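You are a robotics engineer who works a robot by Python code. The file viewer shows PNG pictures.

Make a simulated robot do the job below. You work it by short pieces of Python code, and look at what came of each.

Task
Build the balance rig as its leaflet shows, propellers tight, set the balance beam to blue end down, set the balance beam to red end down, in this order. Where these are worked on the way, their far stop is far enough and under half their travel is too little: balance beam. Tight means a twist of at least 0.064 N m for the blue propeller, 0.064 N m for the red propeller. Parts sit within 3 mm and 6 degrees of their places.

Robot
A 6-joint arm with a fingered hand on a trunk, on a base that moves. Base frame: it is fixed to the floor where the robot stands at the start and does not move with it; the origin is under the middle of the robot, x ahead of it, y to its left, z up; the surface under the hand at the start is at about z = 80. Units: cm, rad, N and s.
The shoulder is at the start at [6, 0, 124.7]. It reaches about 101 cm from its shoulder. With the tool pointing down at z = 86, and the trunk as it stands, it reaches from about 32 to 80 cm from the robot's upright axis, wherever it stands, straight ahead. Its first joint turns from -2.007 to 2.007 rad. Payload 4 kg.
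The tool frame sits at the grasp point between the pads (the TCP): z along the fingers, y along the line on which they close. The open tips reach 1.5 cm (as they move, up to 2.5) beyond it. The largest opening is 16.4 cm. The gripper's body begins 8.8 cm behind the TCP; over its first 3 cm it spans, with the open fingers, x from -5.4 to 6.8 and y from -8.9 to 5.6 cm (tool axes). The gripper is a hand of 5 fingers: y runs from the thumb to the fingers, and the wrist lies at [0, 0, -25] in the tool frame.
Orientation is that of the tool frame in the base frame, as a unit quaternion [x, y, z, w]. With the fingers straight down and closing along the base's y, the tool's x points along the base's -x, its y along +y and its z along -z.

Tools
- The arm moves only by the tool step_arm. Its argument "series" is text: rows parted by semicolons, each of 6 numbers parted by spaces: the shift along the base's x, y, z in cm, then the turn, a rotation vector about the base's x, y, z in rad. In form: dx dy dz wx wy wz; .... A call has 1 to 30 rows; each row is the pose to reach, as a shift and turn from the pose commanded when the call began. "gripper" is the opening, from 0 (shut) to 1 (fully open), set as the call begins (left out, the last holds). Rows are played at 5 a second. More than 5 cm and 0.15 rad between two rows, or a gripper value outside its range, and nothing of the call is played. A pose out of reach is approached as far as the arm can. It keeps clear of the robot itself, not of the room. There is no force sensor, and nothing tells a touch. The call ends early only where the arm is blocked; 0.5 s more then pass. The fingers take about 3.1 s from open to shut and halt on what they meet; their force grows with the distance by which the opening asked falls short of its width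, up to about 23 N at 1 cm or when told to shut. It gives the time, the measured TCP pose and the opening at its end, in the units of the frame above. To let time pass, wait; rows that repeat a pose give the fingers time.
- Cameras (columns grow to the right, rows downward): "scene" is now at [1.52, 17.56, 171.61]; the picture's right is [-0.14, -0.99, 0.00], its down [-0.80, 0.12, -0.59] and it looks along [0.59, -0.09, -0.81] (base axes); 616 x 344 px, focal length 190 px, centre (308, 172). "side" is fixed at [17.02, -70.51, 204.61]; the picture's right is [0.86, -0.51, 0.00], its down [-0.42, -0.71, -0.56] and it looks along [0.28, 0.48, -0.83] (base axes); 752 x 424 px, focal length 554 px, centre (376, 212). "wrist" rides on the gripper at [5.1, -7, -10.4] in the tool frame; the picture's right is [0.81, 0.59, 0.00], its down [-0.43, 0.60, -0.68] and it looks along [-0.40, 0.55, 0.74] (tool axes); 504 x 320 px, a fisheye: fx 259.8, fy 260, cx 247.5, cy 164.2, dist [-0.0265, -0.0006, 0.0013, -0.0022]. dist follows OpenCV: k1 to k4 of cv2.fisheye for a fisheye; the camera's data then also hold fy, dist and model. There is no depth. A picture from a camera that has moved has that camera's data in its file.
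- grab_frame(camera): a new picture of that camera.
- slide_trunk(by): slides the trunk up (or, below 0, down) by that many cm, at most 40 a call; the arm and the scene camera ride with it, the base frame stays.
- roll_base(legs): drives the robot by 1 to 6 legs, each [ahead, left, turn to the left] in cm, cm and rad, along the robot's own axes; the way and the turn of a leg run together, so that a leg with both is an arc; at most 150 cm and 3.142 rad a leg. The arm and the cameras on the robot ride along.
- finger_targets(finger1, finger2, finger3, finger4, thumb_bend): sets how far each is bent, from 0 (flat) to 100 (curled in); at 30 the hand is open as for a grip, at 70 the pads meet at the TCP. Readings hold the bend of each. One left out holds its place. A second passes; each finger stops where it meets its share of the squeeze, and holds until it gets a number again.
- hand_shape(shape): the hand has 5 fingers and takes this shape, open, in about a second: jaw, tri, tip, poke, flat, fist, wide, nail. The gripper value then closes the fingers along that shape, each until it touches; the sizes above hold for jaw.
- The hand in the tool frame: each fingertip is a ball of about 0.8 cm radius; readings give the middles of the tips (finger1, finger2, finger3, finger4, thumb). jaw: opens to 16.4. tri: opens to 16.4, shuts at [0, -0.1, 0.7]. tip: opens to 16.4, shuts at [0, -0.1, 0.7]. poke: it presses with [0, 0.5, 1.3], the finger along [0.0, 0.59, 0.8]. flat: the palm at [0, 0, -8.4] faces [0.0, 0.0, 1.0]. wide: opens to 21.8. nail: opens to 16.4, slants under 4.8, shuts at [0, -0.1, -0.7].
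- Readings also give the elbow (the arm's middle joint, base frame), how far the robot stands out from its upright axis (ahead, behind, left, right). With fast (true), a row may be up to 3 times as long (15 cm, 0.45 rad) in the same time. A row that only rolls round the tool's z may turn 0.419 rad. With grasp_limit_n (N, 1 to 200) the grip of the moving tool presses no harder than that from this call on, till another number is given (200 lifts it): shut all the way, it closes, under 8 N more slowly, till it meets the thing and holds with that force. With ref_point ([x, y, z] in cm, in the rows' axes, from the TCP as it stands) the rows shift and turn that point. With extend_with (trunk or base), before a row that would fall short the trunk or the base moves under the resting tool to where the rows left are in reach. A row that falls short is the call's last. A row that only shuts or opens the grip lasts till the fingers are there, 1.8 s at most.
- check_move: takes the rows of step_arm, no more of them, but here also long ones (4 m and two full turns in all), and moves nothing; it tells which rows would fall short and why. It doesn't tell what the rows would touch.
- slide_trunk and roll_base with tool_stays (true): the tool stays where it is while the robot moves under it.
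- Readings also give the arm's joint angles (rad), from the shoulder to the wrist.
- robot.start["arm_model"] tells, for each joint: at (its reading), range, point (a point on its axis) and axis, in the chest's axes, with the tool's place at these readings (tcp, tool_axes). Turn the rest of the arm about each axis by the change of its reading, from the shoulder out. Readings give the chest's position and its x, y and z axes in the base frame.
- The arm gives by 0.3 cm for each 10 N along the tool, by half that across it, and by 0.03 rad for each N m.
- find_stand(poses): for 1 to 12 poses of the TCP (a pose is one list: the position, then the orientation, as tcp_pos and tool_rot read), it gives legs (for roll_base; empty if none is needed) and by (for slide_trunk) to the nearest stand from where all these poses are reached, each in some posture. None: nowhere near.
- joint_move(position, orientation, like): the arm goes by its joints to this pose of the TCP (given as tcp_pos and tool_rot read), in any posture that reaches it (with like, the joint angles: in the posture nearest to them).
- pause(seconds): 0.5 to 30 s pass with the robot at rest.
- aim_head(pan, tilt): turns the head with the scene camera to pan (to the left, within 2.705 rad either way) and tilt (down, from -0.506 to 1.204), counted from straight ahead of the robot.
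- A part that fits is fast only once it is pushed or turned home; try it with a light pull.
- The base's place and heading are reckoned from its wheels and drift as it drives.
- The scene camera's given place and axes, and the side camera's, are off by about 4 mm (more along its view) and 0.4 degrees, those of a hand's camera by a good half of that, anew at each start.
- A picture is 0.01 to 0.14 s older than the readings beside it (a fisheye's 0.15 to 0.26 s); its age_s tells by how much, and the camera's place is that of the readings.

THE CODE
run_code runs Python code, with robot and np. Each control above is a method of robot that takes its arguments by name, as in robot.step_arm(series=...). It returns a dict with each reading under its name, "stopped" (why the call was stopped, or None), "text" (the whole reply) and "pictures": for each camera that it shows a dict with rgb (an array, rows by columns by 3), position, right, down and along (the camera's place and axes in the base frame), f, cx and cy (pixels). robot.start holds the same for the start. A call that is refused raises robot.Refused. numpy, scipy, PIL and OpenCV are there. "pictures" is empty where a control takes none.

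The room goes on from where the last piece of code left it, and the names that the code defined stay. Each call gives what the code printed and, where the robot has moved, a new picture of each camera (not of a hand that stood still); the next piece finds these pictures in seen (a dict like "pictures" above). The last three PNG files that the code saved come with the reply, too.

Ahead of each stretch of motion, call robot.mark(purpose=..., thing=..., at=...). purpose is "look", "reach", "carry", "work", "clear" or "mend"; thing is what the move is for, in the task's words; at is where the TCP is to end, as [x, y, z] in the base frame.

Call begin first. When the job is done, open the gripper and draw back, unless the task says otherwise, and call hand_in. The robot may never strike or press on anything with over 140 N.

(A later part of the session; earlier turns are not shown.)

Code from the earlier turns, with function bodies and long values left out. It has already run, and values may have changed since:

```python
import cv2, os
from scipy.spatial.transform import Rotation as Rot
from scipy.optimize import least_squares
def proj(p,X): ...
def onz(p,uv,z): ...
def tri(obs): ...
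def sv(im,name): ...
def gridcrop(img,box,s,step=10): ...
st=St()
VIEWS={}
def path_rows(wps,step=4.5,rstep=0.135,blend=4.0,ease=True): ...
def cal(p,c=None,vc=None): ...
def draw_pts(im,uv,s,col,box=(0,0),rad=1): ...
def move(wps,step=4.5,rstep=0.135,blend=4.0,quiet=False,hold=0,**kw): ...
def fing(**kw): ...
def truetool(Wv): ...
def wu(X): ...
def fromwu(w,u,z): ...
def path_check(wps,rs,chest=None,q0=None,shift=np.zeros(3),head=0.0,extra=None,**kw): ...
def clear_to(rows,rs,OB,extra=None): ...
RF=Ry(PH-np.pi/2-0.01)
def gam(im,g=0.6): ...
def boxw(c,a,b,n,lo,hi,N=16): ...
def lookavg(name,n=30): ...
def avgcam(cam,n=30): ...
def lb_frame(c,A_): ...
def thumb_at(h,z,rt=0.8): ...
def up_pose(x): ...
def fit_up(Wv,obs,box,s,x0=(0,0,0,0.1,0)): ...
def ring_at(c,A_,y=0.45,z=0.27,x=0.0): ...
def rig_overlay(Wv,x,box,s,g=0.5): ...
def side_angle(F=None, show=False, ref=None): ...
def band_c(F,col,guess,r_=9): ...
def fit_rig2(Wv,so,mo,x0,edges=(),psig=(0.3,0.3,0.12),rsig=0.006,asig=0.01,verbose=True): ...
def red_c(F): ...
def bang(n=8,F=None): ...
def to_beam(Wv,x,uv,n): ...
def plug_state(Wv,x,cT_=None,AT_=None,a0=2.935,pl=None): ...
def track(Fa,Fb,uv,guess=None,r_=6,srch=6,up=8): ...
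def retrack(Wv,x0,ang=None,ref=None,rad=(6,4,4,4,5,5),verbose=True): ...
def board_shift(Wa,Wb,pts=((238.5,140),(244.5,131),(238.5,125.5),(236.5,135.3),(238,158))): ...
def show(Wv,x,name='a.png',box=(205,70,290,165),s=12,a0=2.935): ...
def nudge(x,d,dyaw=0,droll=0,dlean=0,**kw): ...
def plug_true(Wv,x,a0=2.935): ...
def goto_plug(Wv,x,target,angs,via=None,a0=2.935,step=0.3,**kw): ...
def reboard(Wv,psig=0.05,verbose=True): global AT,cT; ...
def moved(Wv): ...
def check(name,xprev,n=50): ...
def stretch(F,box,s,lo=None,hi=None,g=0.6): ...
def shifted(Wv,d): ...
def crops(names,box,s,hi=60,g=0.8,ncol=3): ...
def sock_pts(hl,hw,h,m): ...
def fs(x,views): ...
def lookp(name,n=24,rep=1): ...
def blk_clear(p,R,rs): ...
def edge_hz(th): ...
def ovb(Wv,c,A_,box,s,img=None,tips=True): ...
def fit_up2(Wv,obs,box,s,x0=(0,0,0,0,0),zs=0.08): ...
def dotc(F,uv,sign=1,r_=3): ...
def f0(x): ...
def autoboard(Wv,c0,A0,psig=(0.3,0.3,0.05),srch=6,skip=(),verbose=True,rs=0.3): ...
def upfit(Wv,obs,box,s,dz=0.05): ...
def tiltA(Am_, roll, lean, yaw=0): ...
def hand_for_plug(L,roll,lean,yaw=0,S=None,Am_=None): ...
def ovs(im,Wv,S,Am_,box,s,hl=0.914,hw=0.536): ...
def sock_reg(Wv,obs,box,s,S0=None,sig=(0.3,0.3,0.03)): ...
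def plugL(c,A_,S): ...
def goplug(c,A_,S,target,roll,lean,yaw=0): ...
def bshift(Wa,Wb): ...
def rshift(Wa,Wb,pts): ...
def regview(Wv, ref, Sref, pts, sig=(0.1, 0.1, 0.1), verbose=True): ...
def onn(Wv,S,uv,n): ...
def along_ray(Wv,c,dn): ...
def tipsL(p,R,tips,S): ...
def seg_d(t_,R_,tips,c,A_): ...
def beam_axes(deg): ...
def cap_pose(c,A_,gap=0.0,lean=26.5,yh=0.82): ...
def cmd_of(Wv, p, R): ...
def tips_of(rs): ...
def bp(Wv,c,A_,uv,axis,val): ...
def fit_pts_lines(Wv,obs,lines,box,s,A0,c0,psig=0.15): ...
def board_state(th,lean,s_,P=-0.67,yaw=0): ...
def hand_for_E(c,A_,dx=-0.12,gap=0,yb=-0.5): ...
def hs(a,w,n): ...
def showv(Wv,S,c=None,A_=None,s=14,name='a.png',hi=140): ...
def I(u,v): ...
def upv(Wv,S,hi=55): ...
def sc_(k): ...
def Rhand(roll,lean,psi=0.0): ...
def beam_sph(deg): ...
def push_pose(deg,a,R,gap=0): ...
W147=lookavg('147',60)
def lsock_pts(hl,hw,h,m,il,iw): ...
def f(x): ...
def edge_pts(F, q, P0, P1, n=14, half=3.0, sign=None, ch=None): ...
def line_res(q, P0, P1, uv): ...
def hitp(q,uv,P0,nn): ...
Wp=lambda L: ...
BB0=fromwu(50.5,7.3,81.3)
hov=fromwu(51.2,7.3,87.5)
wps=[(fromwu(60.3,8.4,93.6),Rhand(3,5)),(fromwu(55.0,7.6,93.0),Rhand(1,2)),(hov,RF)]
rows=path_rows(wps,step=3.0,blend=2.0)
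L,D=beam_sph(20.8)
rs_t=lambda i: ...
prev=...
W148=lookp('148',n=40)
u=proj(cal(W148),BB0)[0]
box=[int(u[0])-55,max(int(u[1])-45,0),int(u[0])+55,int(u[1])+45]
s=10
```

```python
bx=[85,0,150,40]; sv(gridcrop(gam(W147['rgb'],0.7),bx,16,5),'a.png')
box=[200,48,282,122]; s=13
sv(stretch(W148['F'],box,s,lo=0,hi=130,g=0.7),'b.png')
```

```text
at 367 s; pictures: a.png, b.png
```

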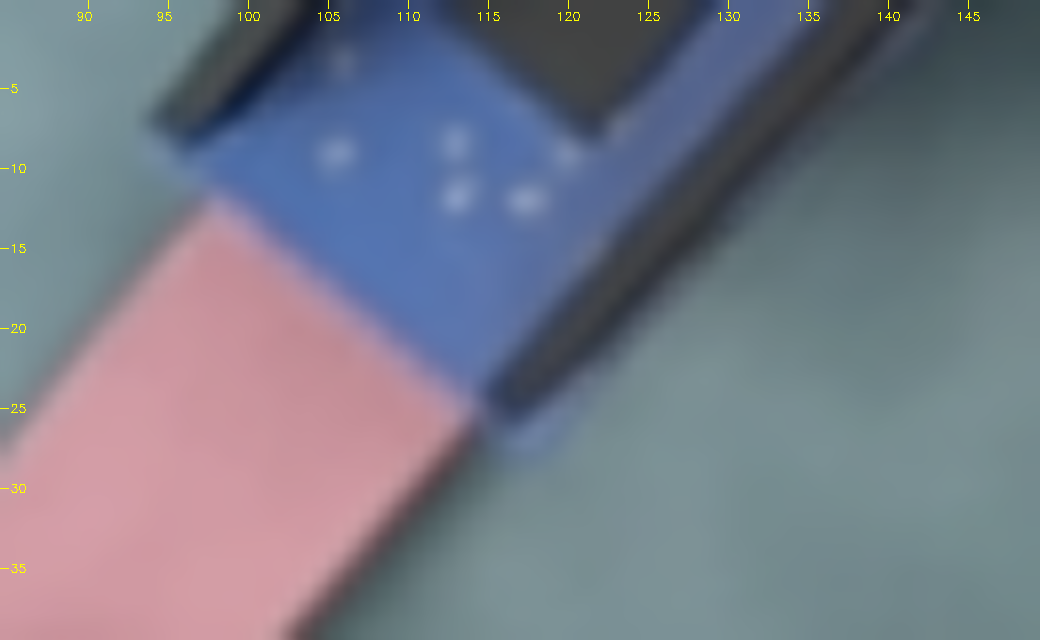

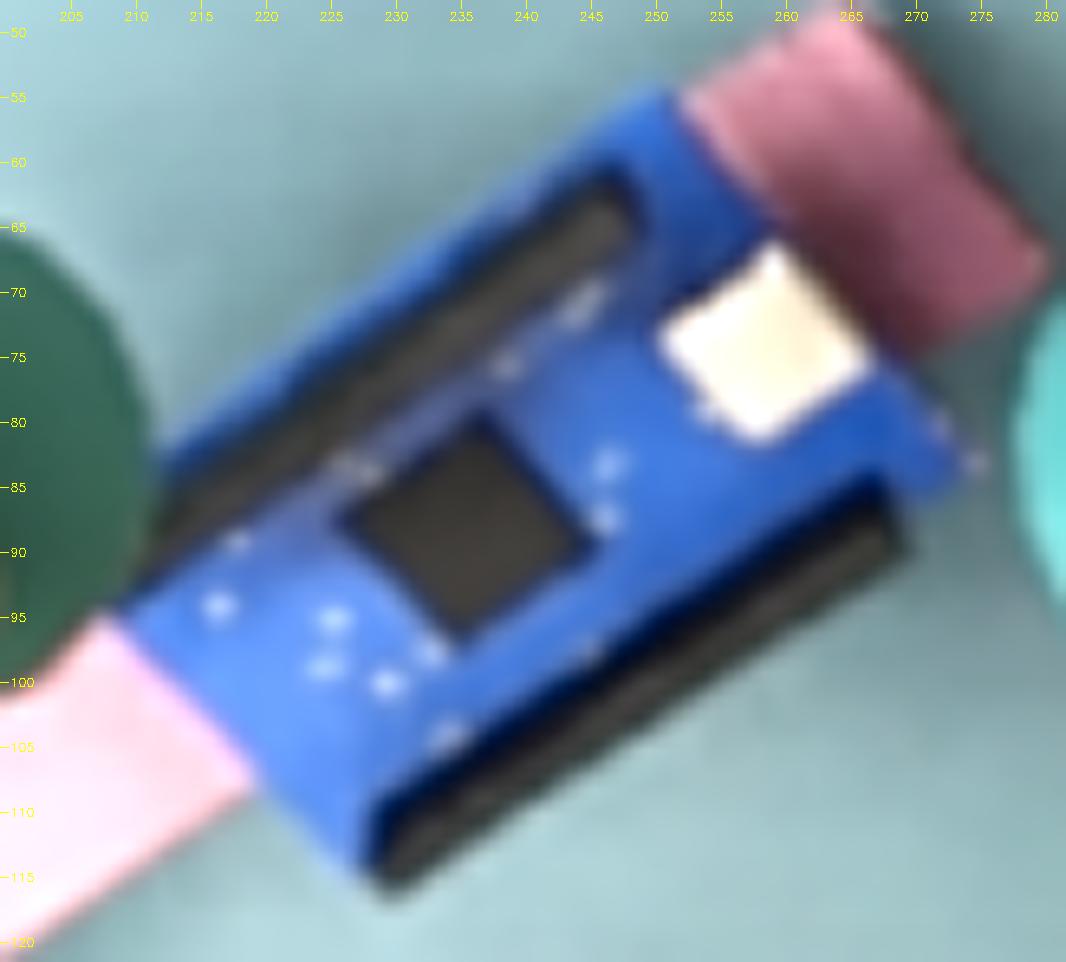

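```python
q7,q8=cal(W147),cal(W148)
pairs=[((105.5,9.0),(216.2,94.1)),((113,8.6),(225.2,95.2)),((113,11.9),(224.5,98.9)),((117.4,12),(229.3,100.1)),((119.9,9.2),(232.7,97.8)),((105.9,3.2),(217.8,89.1))]
for a_,b_ in pairs:
    X,e=tri([(q7,dotc(W147['F'],np.array(a_))),(q8,dotc(W148['F'],np.array(b_)))]); print(wu(X).round(2),e)
X,e=tri([(q7,np.array((116.6,26.3))),(q8,np.array((229.6,117.2)))]); print('back hdr top right-back',wu(X).round(2),e)
for z in (81.2,81.35):
    print('z',z)
    for nm,uv,dz in [('PCB FL',(251,54.8),0),('PCB FL b',(249.6,53.6),-.16),('PCB BL',(274,83.5),0),('PCB R',(208,95),0),('PCB R2',(226,114),0),('PCB F',(230,69),-.16),('fh FL base',(246.6,59.6),0),('fh top L',(250,65.5),.7),('bh base FL',(266.6,83.6),0),('bh base FR',(227.5,109.5),0),('bh top BL',(270,90),.7),('bh top BR',(229.6,117.2),.7)]:
        print('  ',nm,wu(onz(q8,np.array(uv),z+dz)).round(2))
```

```text
[49.93  5.73 81.34] [array([-0.4,  0.5]), array([ 0.5, -0.4])]
[50.38  6.18 81.35] [array([-0.4,  0.4]), array([ 0.4, -0.3])]
[50.57  5.98 81.37] [array([-0.5,  0.6]), array([ 0.6, -0.5])]
[50.86  6.2  81.39] [array([-0.6,  0.6]), array([ 0.6, -0.5])]
[50.85  6.47 81.36] [array([-0.5,  0.5]), array([ 0.5, -0.4])]
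[49.72  6.05 81.35] [array([-0.4,  0.4]), array([ 0.5, -0.4])]
back hdr top right-back [51.67  5.65 82.19] [array([-0.5,  0.6]), array([ 0.6, -0.5])]
z 81.2
   PCB FL [49.    9.41 81.2 ]
   PCB FL b [48.92  9.36 81.04]
   PCB BL [51.71  9.47 81.2 ]
   PCB R [49.66  5.09 81.2 ]
   PCB R2 [51.74  5.11 81.2 ]
   PCB F [49.05  7.59 81.04]
   fh FL base [49.11  8.97 81.2 ]
   fh top L [49.38  9.05 81.9 ]
   bh base FL [51.42  9.04 81.2 ]
   bh base FR [51.5   5.45 81.2 ]
   bh top BL [51.67  9.1  81.9 ]
   bh top BR [51.81  5.46 81.9 ]
z 81.35
   PCB FL [48.96  9.44 81.35]
   PCB FL b [48.88  9.38 81.19]
   PCB BL [51.65  9.5  81.35]
   PCB R [49.61  5.15 81.35]
   PCB R2 [51.68  5.18 81.35]
   PCB F [49.01  7.63 81.19]
   fh FL base [49.07  9.   81.35]
   fh top L [49.34  9.08 82.05]
   bh base FL [51.36  9.07 81.35]
   bh base FR [51.43  5.52 81.35]
   bh top BL [51.6   9.13 82.05]
   bh top BR [51.74  5.53 82.05]
at 367 s; pictures: none, as the robot has not moved
```

```python
cB=fromwu(50.37,7.32,81.32); AB=Rot.from_rotvec([0,0,0.023]).apply(beam_axes(0))
Rg=Rot.from_matrix(np.array([AB[0],AB[1],-AB[2]]).T)
pg=cB+np.array([0,0.23,0.35+0.66])@AB
pc,Rc=cmd_of(W148,pg,Rg); print(wu(pc),(Rc*st.R.inv()).as_rotvec())
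r=move([(pc+np.array([0,0,2.0]),Rc),(pc,Rc)],step=2.0,blend=1.0)
W149=lookp('149',n=40)
u=proj(cal(W149),cB)[0]; box=[int(u[0])-60,max(int(u[1])-52,0),int(u[0])+60,int(u[1])+52]; s=9
def ovB(Wv,c,A_,box,s,img=None,plug=False):
    im=gridcrop(gam(Wv['rgb'],0.6),box,s,5) if img is None else img
    Bx=[([-BL_,-BW_,-.16],[BL_,BW_,0],(255,255,0)),([-HL_,HI_,0],[HL_,HO_,HH_],(0,255,255)),([-HL_,-HO_,0],[HL_,-HI_,HH_],(0,255,255))]
    if plug: Bx.append(([-1.18,-.275,-.91],[1.18,.275,-.16],(255,0,0)))
    for lo,hi,col in Bx: draw_pts(im,proj(cal(Wv),boxw(c,*A_,lo,hi)),s,col,box,1)
    return im
BL_,BW_,HL_,HI_,HO_,HH_=2.17,1.38,1.8,1.05,1.33,0.72
sv(gridcrop(gam(W149['rgb'],0.6),box,s,5),'a.png'); sv(ovB(W149,cB,AB,box,s),'b.png'); print(box)
```

```text
[50.6    7.325 82.33 ] [0.    0.003 0.024]
t 368.4 tcp [47.69, 17.84, 82.52] rot [0.621, 0.784, -0.001, -0.003] open 6.84 stopped None
  err [-0.254  0.08   0.19 ] rot err(mrad) [2.045 3.419 5.65 ] joints [-0.405, 0.855, 0.0, 1.979, 0.009, 0.309, 0.157]
  bend [53.0, 53.0, 54.0, 53.0, 53.0] tips [[4.03, -1.34, 0.58], [2.56, 3.44, 0.55], [-2.54, 3.38, 0.6], [-4.04, -1.24, 0.59], [-0.06, -4.14, 0.7]]
camtool err [-0.327  0.03   0.179] [1.879 4.323 8.962]
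t 368.9 err [-0.27  0.07  0.2 ] in beam [ 0.05 -0.25  0.23] bend [53.0, 53.0, 54.0, 53.0, 53.0] open 6.84
[181, 82, 301, 186]
at 369 s; pictures: scene, wrist, side, a.png, b.png
```

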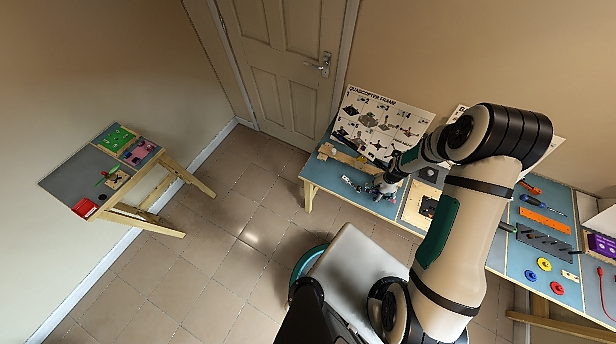

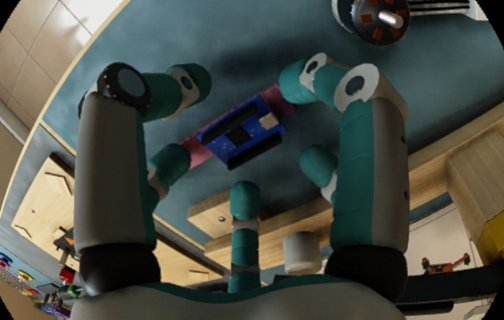

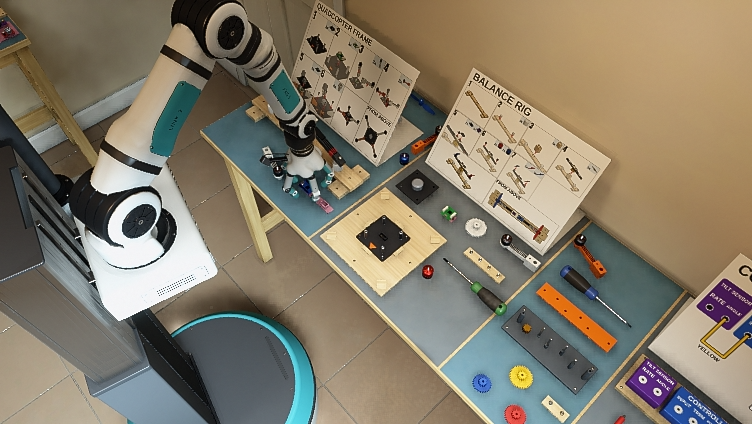

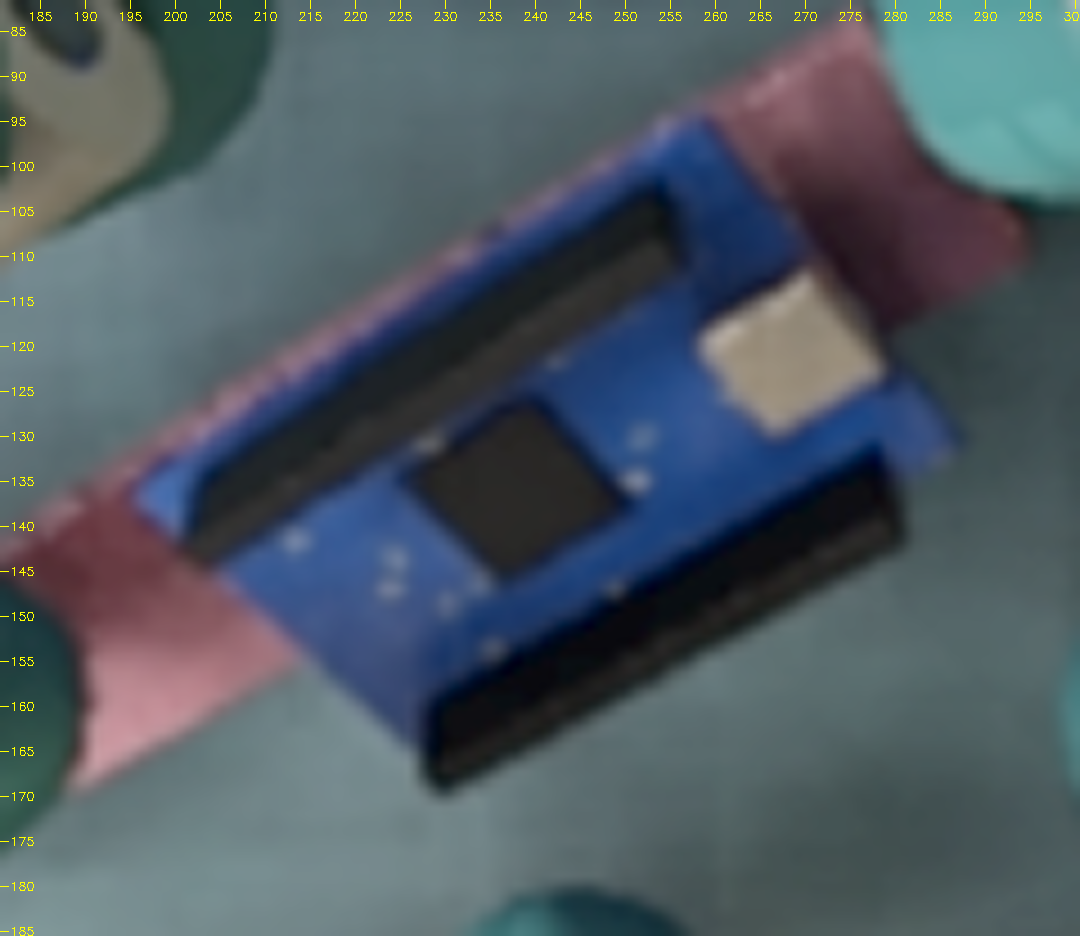

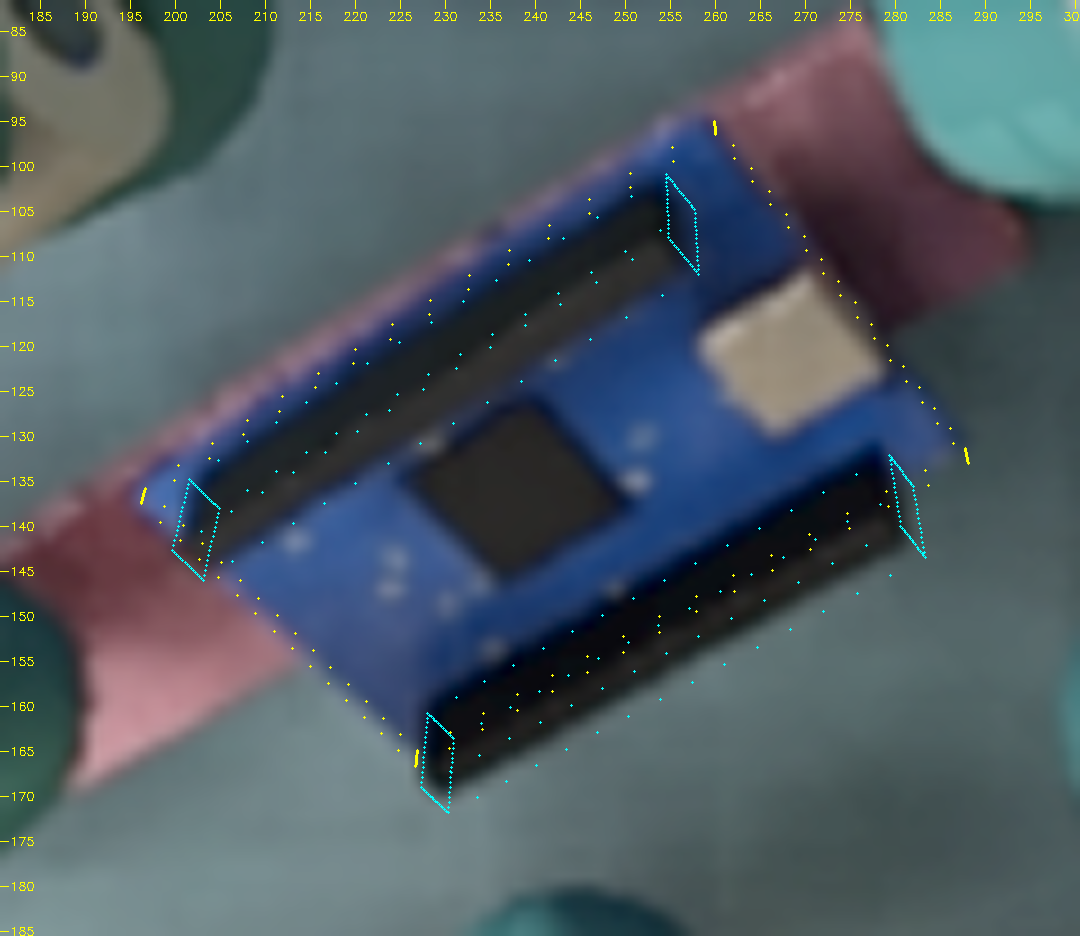

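```python
D148={'a':(216.2,94.1),'b':(225.2,95.2),'c':(224.5,98.9),'d':(229.3,100.1),'e':(232.7,97.8),'f':(234.1,104.1),'g':(244.7,97.5),'h':(246.1,87.4),'i':(246.3,83.3),'j':(227.7,83.9),'k':(238.5,75.7)}
D149={'a':(213.3,141.6),'b':(224.5,143.5),'c':(223.9,147.0),'d':(230.1,148.5),'e':(233.9,146.6),'f':(235.3,153.7),'g':(248.8,147.1),'h':(251.2,134.9),'i':(251.9,130.2),'j':(228.3,130.8),'k':(242.4,121.7)}
D147={'a':(105.5,9.0),'b':(113,8.6),'c':(113,11.9),'d':(117.4,12),'e':(119.9,9.2)}
def dotr(F,uv,r_=3):
    g=F[...,0]; up=8; ax=np.arange(-r_*up,r_*up+1)/up; X,Y=np.meshgrid(uv[0]+ax,uv[1]+ax)
    p_=cv2.GaussianBlur(cv2.remap(g.astype(np.float32),X.astype(np.float32),Y.astype(np.float32),cv2.INTER_CUBIC),(0,0),5)
    m=(X-uv[0])**2+(Y-uv[1])**2<1.3**2; i,j=np.unravel_index(np.where(m,p_,-1e9).argmax(),p_.shape); return np.array([X[i,j],Y[i,j]])
Ws=[W147,W148,W149]; Ds=[{k:dotr(W['F'],v) for k,v in D.items()} for W,D in zip(Ws,[D147,D148,D149])]
# edges of the model, found to sub-pixel
def bedges(d):
    L,Wd_,hl,hi,ho,hh=d
    return {'pcbL':([L,-1.2,0],[L,-.55,0]),'pcbR':([-L,-.5,0],[-L,.9,0]),'pcbFb':([-1.9,-Wd_,-.16],[1.9,-Wd_,-.16]),'fhFb':([-1.6,-ho,0],[1.6,-ho,0]),'fhBt':([-1.6,-hi,hh],[1.6,-hi,hh]),'bhFb':([-1.6,hi,0],[1.6,hi,0]),'bhBt':([-1.6,ho,hh],[1.6,ho,hh])}
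MAN={148:{'pcbL':[(253.5,58),(257,62.5),(272,80.5)],'pcbR':[(210,97),(216,103.5),(224,112)],'pcbFb':[(220,76.5),(230,68.6),(240,60.8)],'fhFb':[(222,78.2),(240,64.3)],'fhBt':[(214,91),(232,77.8),(247,67.5)],'bhFb':[(232,106.6),(262,86.6)],'bhBt':[(235,114.2),(250,103.6),(265,93.4)]},
     149:{'pcbL':[(262,98.5),(268,106.5),(284,126)],'pcbR':[(207,147.5),(214,154),(224,163)],'pcbFb':[(203,130.6),(228,113.2),(252,97.8)],'fhFb':[(208,130.8),(228,117.0),(250,103.2)],'fhBt':[(208,142.2),(222,133.3),(252,115.0)],'bhFb':[(231,157.7),(256,143.5),(275,132.0)],'bhBt':[(235,168.3),(255,156.3),(277,144.2)]}}
CORN={148:{'fhFL':(246.6,59.6),'bhFL':(266.8,83.6),'bhBR':(229.6,117.4),'bhBL':(270.2,90)},149:{'fhFL':(254.4,100.8),'bhFL':(278.3,130.4),'bhBR':(229.8,170.8),'bhBL':(281.6,141.8),'fhBR':(202.8,145.5),'bhFR':(227.6,159.8)}}
ks=list(D148)
def unpack(x):
    c=cB+x[:3]; A_=Rot.from_rotvec(x[3:6]).apply(AB); d=x[6:12]; off=x[12:21].reshape(3,3); hx=x[21]; P=x[22:].reshape(-1,2); return c,A_,d,off,hx,P
def f(x):
    c,A_,d,off,hx,P=unpack(x); out=[]
    for j,(W,D,nm) in enumerate(zip(Ws,Ds,[147,148,149])):
        q=dict(cal(W)); q['position']=q['position']+off[j]
        for k,uv in D.items(): out.append((proj(q,c+np.r_[P[ks.index(k)],0.02]@A_)[0]-uv)/0.25)
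        if nm in MAN:
            E=bedges(d)
            for k,pts in MAN[nm].items(): out.append([line_res(q,c+np.array(E[k][0])@A_,c+np.array(E[k][1])@A_,uv)/0.5 for uv in pts])
            L,Wd_,hl,hi,ho,hh=d; C={'fhFL':(hx+hl,-ho,0),'bhFL':(hx+hl,hi,0),'bhBR':(hx-hl,ho,hh),'bhBL':(hx+hl,ho,hh),'fhBR':(hx-hl,-hi,hh),'bhFR':(hx-hl,hi,0)}
            for k,uv in CORN[nm].items(): out.append((proj(q,c+np.array(C[k])@A_)[0]-uv)/0.6)
    out.append(off.ravel()/0.08); out.append(x[3:5]/0.02); out.append([(d[1]-d[4]-0.05)/0.03]); return np.concatenate(out)
P0=np.array([((onz(cal(W148),Ds[1][k],81.34)-cB)@AB.T)[:2] for k in ks])
s_=least_squares(f,np.r_[np.zeros(6),BL_,BW_,HL_,HI_,HO_,HH_,np.zeros(9),0,P0.ravel()],loss='soft_l1')
c_,A_,d_,off_,hx_,P_=unpack(s_.x); print(wu(c_).round(3),np.degrees(s_.x[3:6]).round(2),'dims',d_.round(3),'hx',round(hx_,3),'off',off_.round(2).tolist(),'rms',np.sqrt(np.mean(s_.fun**2)).round(2))
BL_,BW_,HL_,HI_,HO_,HH_=d_; BD={k:np.r_[p,0.02] for k,p in zip(ks,P_)}; cB149=c_-off_[2]; AB149=A_
t_,R_=truetool(W149); print('board in tool',R_.inv().apply(cB149-t_).round(3),'axes',R_.inv().apply(A_).round(3))
sv(ovB(W149,cB149,A_,box,s),'b.png')
```

```text
[50.386  7.316 81.229] [-0.16  0.05  0.66] dims [2.18  1.396 1.801 1.03  1.284 0.737] hx -0.03 off [[0.02, -0.04, 0.02], [-0.04, 0.03, -0.04], [0.02, 0.01, 0.02]] rms 0.61
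board in tool [-0.018 -0.226  1.121] axes [[ 1.    -0.011  0.006]
 [ 0.011  1.    -0.005]
 [ 0.006 -0.005 -1.   ]]
at 369 s; pictures: b.png
```

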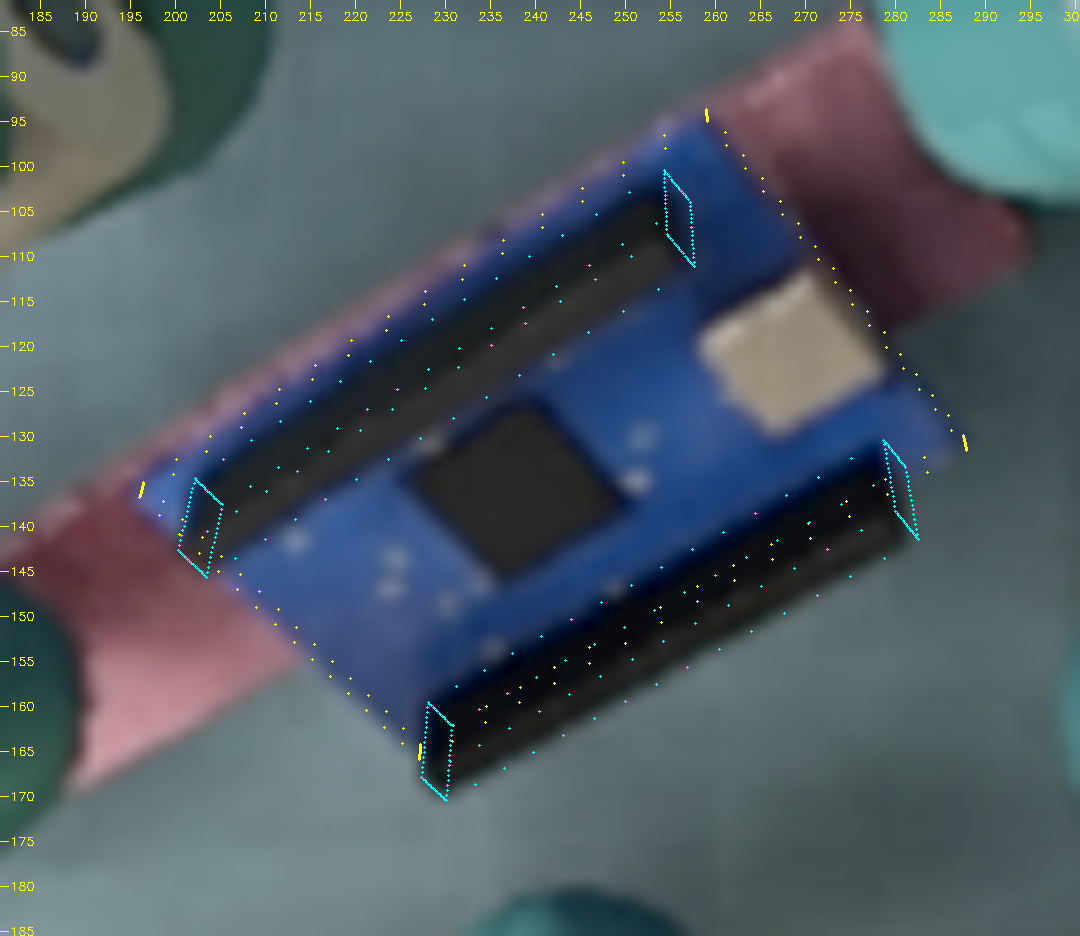

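```python
r=fing(finger2=68,finger3=68,thumb_bend=68)
W150=lookp('150',n=40)
sv(gridcrop(gam(W150['rgb'],0.6),box,s,5),'a.png'); sv(ovB(W150,cB149,AB149,box,s),'b.png'); print(W150['tips'])
```

```text
t 370.1 tcp [47.43, 17.89, 82.48] rot [0.619, 0.785, -0.003, -0.003] open 2.56 stopped None
  err [-0.514  0.13   0.15 ] rot err(mrad) [-1.078  5.914 10.033] joints [-0.405, 0.855, 0.0, 1.983, 0.01, 0.312, 0.157]
  bend [53.0, 59.0, 60.0, 53.0, 68.0] tips [[4.03, -1.34, 0.58], [1.41, 2.3, 0.96], [-1.51, 2.2, 1.01], [-4.04, -1.24, 0.59], [-0.05, -1.69, 0.94]]
camtool err [-0.056  0.03   0.312] [3.507 1.975 8.052]
t 370.6 err [-0.62  0.11 -0.03] in beam [ 0.23 -0.59  0.06] bend [53.0, 63.0, 62.0, 53.0, 67.0] open 2.58
[[ 4.03 -1.34  0.58]
 [ 1.25  1.51  1.  ]
 [-1.46  1.58  1.13]
 [-4.04 -1.24  0.59]
 [ 0.09 -0.64  0.38]]
at 372 s; pictures: scene, wrist, side, a.png, b.png
```

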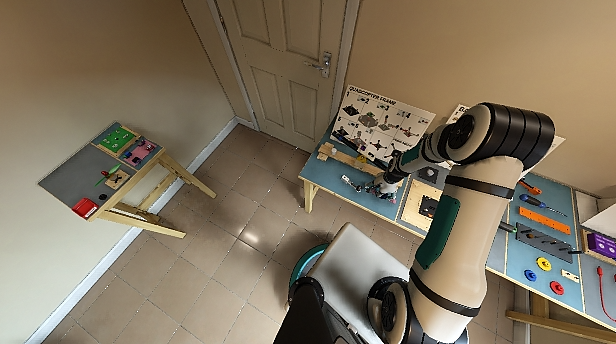

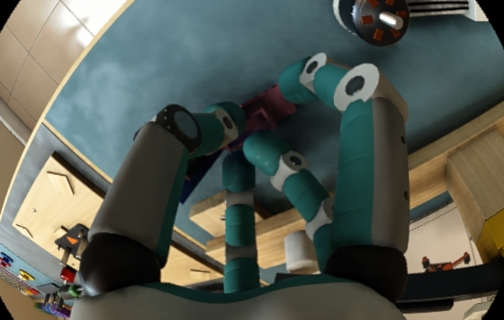

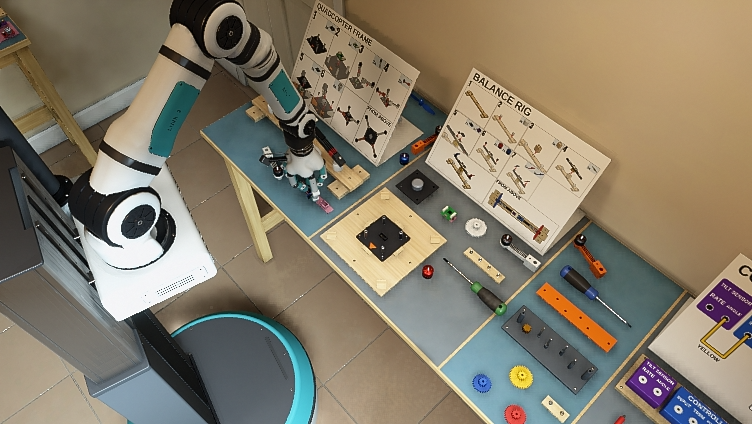

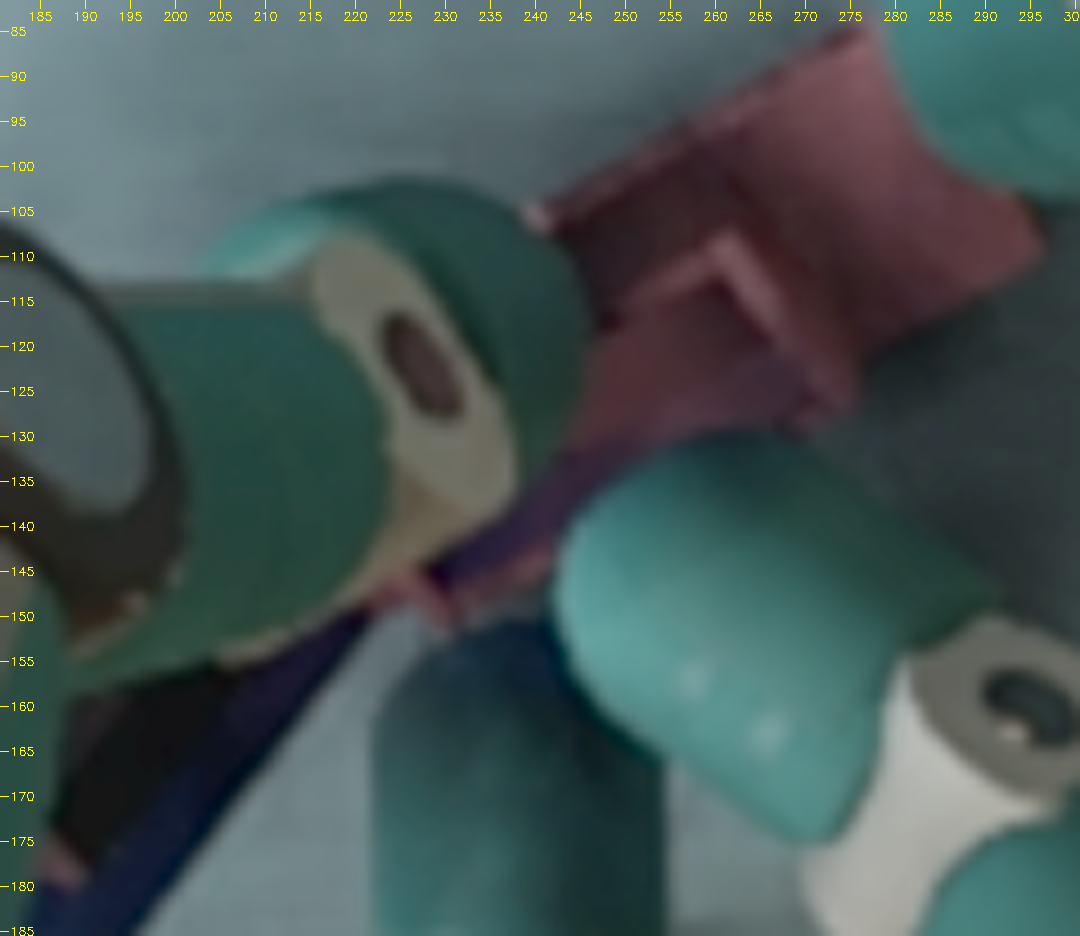

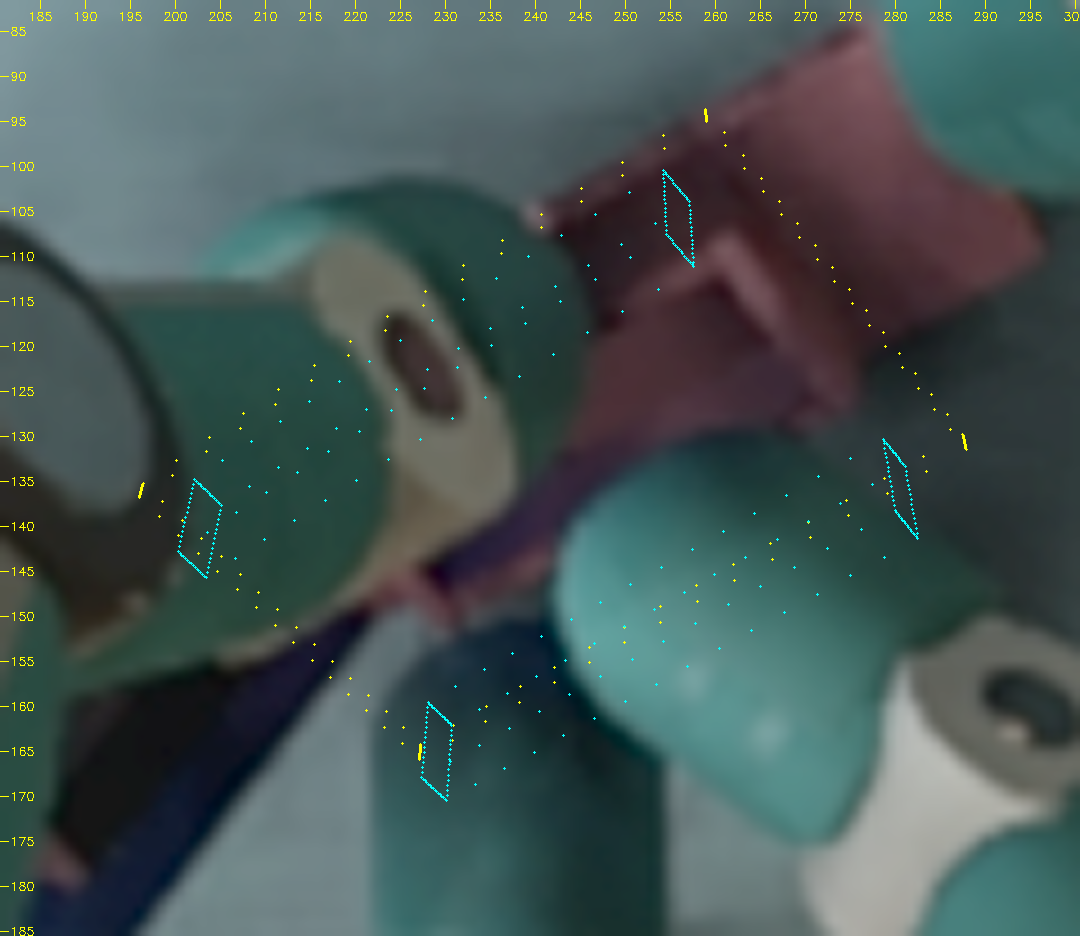

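```python
r=robot.grab_frame(camera='side'); print({k:r.get(k) for k in('time','bend','fingertips')})
W150=lookavg('150',40)
Sd=avgcam('side',30); b1=[280,160,345,222]
sv(gridcrop(gam(np.clip(Sd['F'],0,255),0.6),b1,15,5),'a.png')
sv(gridcrop(gam(W150['rgb'],0.45),[130,70,310,240],6,10),'b.png')
Sc=avgcam('scene',30); sv(gridcrop(gam(np.clip(Sc['F'],0,255),0.6),[355,170,410,215],18,5),'c.png')
```

```text
{'time': None, 'bend': None, 'fingertips': None}
camtool err [-0.409 -0.073  0.412] [1.265 4.16  8.1  ]
at 372 s; pictures: a.png, b.png, c.png
```

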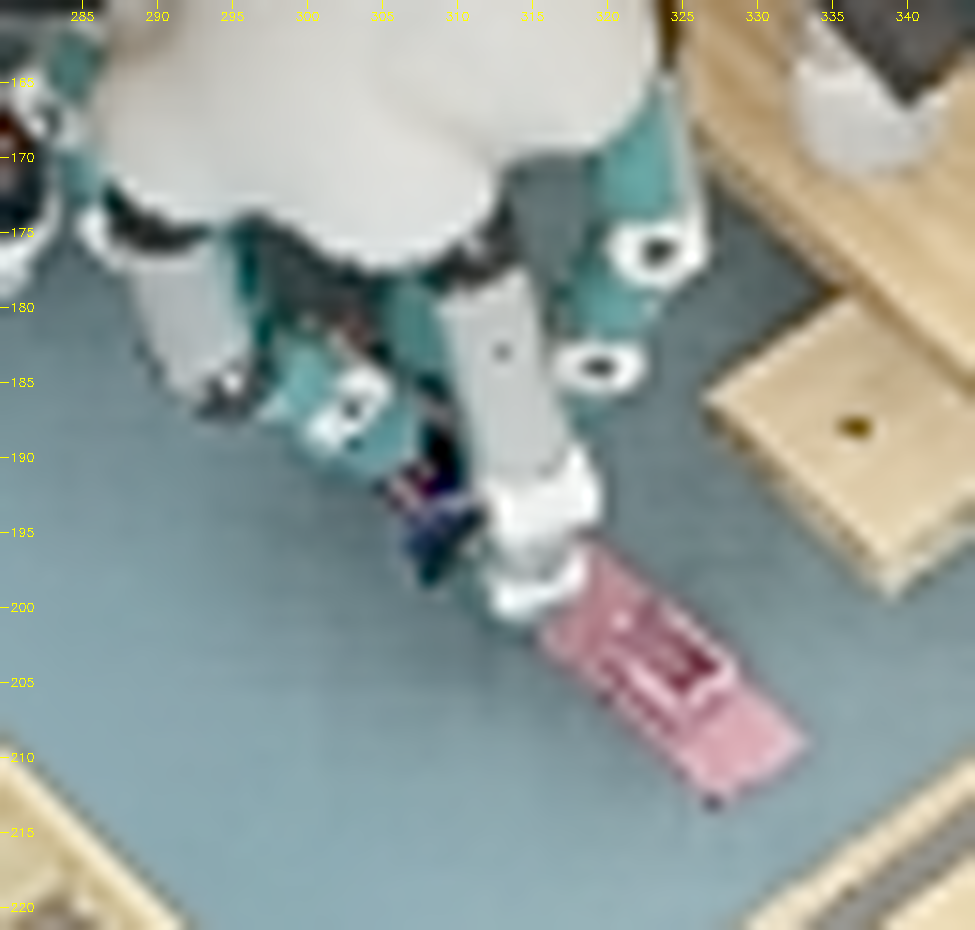

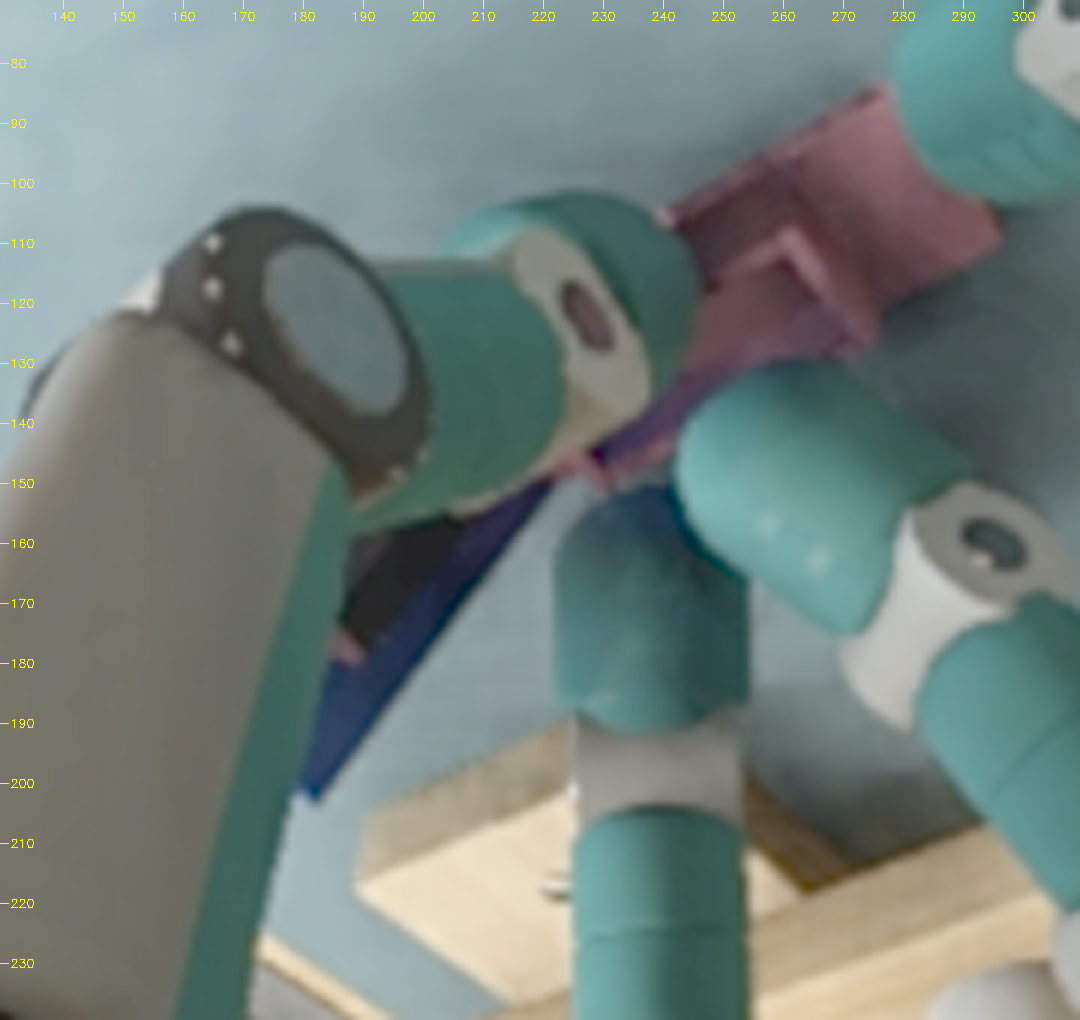

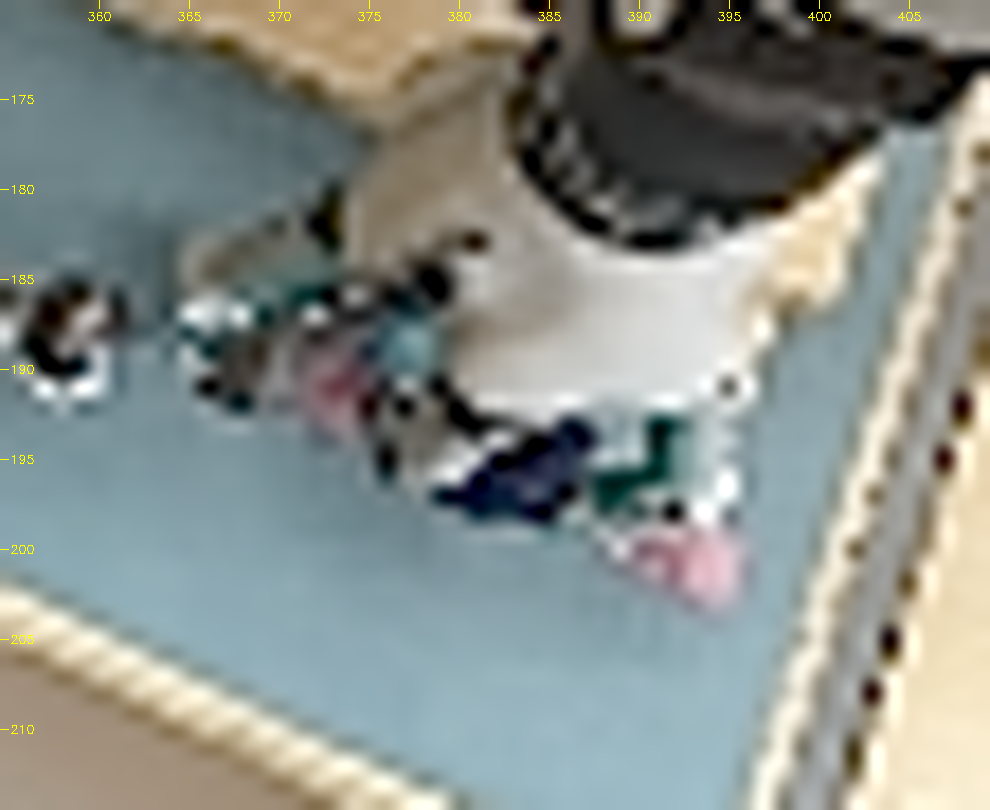

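```python
qw,qs,qc=cal(W150),cal(Sd),cal(Sc)
t_,R_=truetool(W150)
# local offsets of the fixed cameras from the small pocket / strip end
for nm,X in [('strip',fromwu(50.4,-3,80.3))]: print(proj(qs,X),proj(qc,X))
for z in (80.2,81,82,83,84):
    X=onz(qw,np.array((182,203.)),z); print(z,wu(X).round(2),'side',proj(qs,X)[0].round(1),'scene',proj(qc,X)[0].round(1))
for z in (80.2,81,82,83):
    X=onz(qw,np.array((222,149.)),z); print(z,wu(X).round(2),'side',proj(qs,X)[0].round(1),'scene',proj(qc,X)[0].round(1))
for z in (80.0,80.5,81,82):
    X=onz(qs,np.array((308,198.8))+np.array([1.0,0.6]),z); print('side corner',z,wu(X).round(2),'wrist',proj(qw,X)[0].round(1),'scene',proj(qc,X)[0].round(1))
print('tips',[wu(t_+R_.apply(x)).round(2).tolist() for x in W150['tips']])
for x in W150['tips']: print(proj(qs,t_+R_.apply(x))[0].round(1),proj(qc,t_+R_.apply(x))[0].round(1))
sv(stretch(W150['F'],[170,125,260,212],11,lo=0,hi=60,g=0.7),'a.png')
sv(stretch(Sd['F'],[298,180,322,204],40,lo=0,hi=90,g=0.7),'b.png')
sv(stretch(Sc['F'],[374,187,394,204],50,lo=0,hi=90,g=0.7),'c.png')
```

```text
[[331.969 212.171]] [[396.806 201.143]]
80.2 [53.68 -0.92 80.2 ] side [336.3 201. ] scene [394.5 193.8]
81 [53.05 -0.09 81.  ] side [332.4 198.8] scene [393.1 193.5]
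82 [52.27  0.96 82.  ] side [327.4 195.9] scene [391.4 193.2]
83 [51.48  2.   83.  ] side [322.5 193. ] scene [389.7 192.9]
84 [50.7   3.04 84.  ] side [317.4 190.1] scene [387.9 192.6]
80.2 [51.21  5.17 80.2 ] side [315.2 192.7] scene [381.2 192.5]
81 [50.73  5.62 81.  ] side [312.5 190.9] scene [380.6 192.4]
82 [50.14  6.19 82.  ] side [309.2 188.7] scene [379.8 192.2]
83 [49.55  6.76 83.  ] side [305.8 186.5] scene [379.  191.9]
side corner 80.0 [48.6   4.67 80.  ] wrist [189.6 123.2] scene [380.4 197.5]
side corner 80.5 [48.42  4.36 80.5 ] wrist [182.2 128.3] scene [381.2 197.8]
side corner 81 [48.23  4.05 81.  ] wrist [174.6 133.6] scene [382.1 198. ]
side corner 82 [47.86  3.43 82.  ] wrist [158.8 145. ] scene [383.8 198.6]
Traceback (most recent call last):
  File "code340", line 11, in <module>
    print('tips',[wu(t_+R_.apply(x)).round(2).tolist() for x in W150['tips']])
                                                                ~~~~^^^^^^^^
KeyError: 'tips'
at 372 s; pictures: none, as the robot has not moved
```

```python
W150['tips']=np.array(st.last['fingertips'])
print('tips',[wu(t_+R_.apply(x)).round(2).tolist() for x in W150['tips']])
for x in W150['tips']: print(proj(qs,t_+R_.apply(x))[0].round(1),proj(qc,t_+R_.apply(x))[0].round(1))
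W150['F']=lookavg('150',100)['F']; Sd=avgcam('side',60); Sc=avgcam('scene',60)
sv(stretch(W150['F'],[170,125,260,212],11,lo=0,hi=60,g=0.7),'a.png')
sv(stretch(Sd['F'],[298,180,322,204],40,lo=0,hi=90,g=0.7),'b.png')
sv(stretch(Sc['F'],[374,187,394,204],50,lo=0,hi=90,g=0.7),'c.png')
```

```text
tips [[49.17, 11.33, 81.77], [52.08, 8.61, 81.32], [52.21, 5.9, 81.19], [49.45, 3.26, 81.74], [49.96, 7.4, 81.95]]
[294.9 180.2] [369.1 189.4]
[309.4 181.2] [375.9 187.3]
[316. 187.] [381.1 189.5]
[314.1 197.1] [384.9 196.2]
[305.9 186.6] [377.3 191.4]
camtool err [-0.409 -0.073  0.412] [1.265 4.16  8.1  ]
at 372 s; pictures: a.png, b.png, c.png
```

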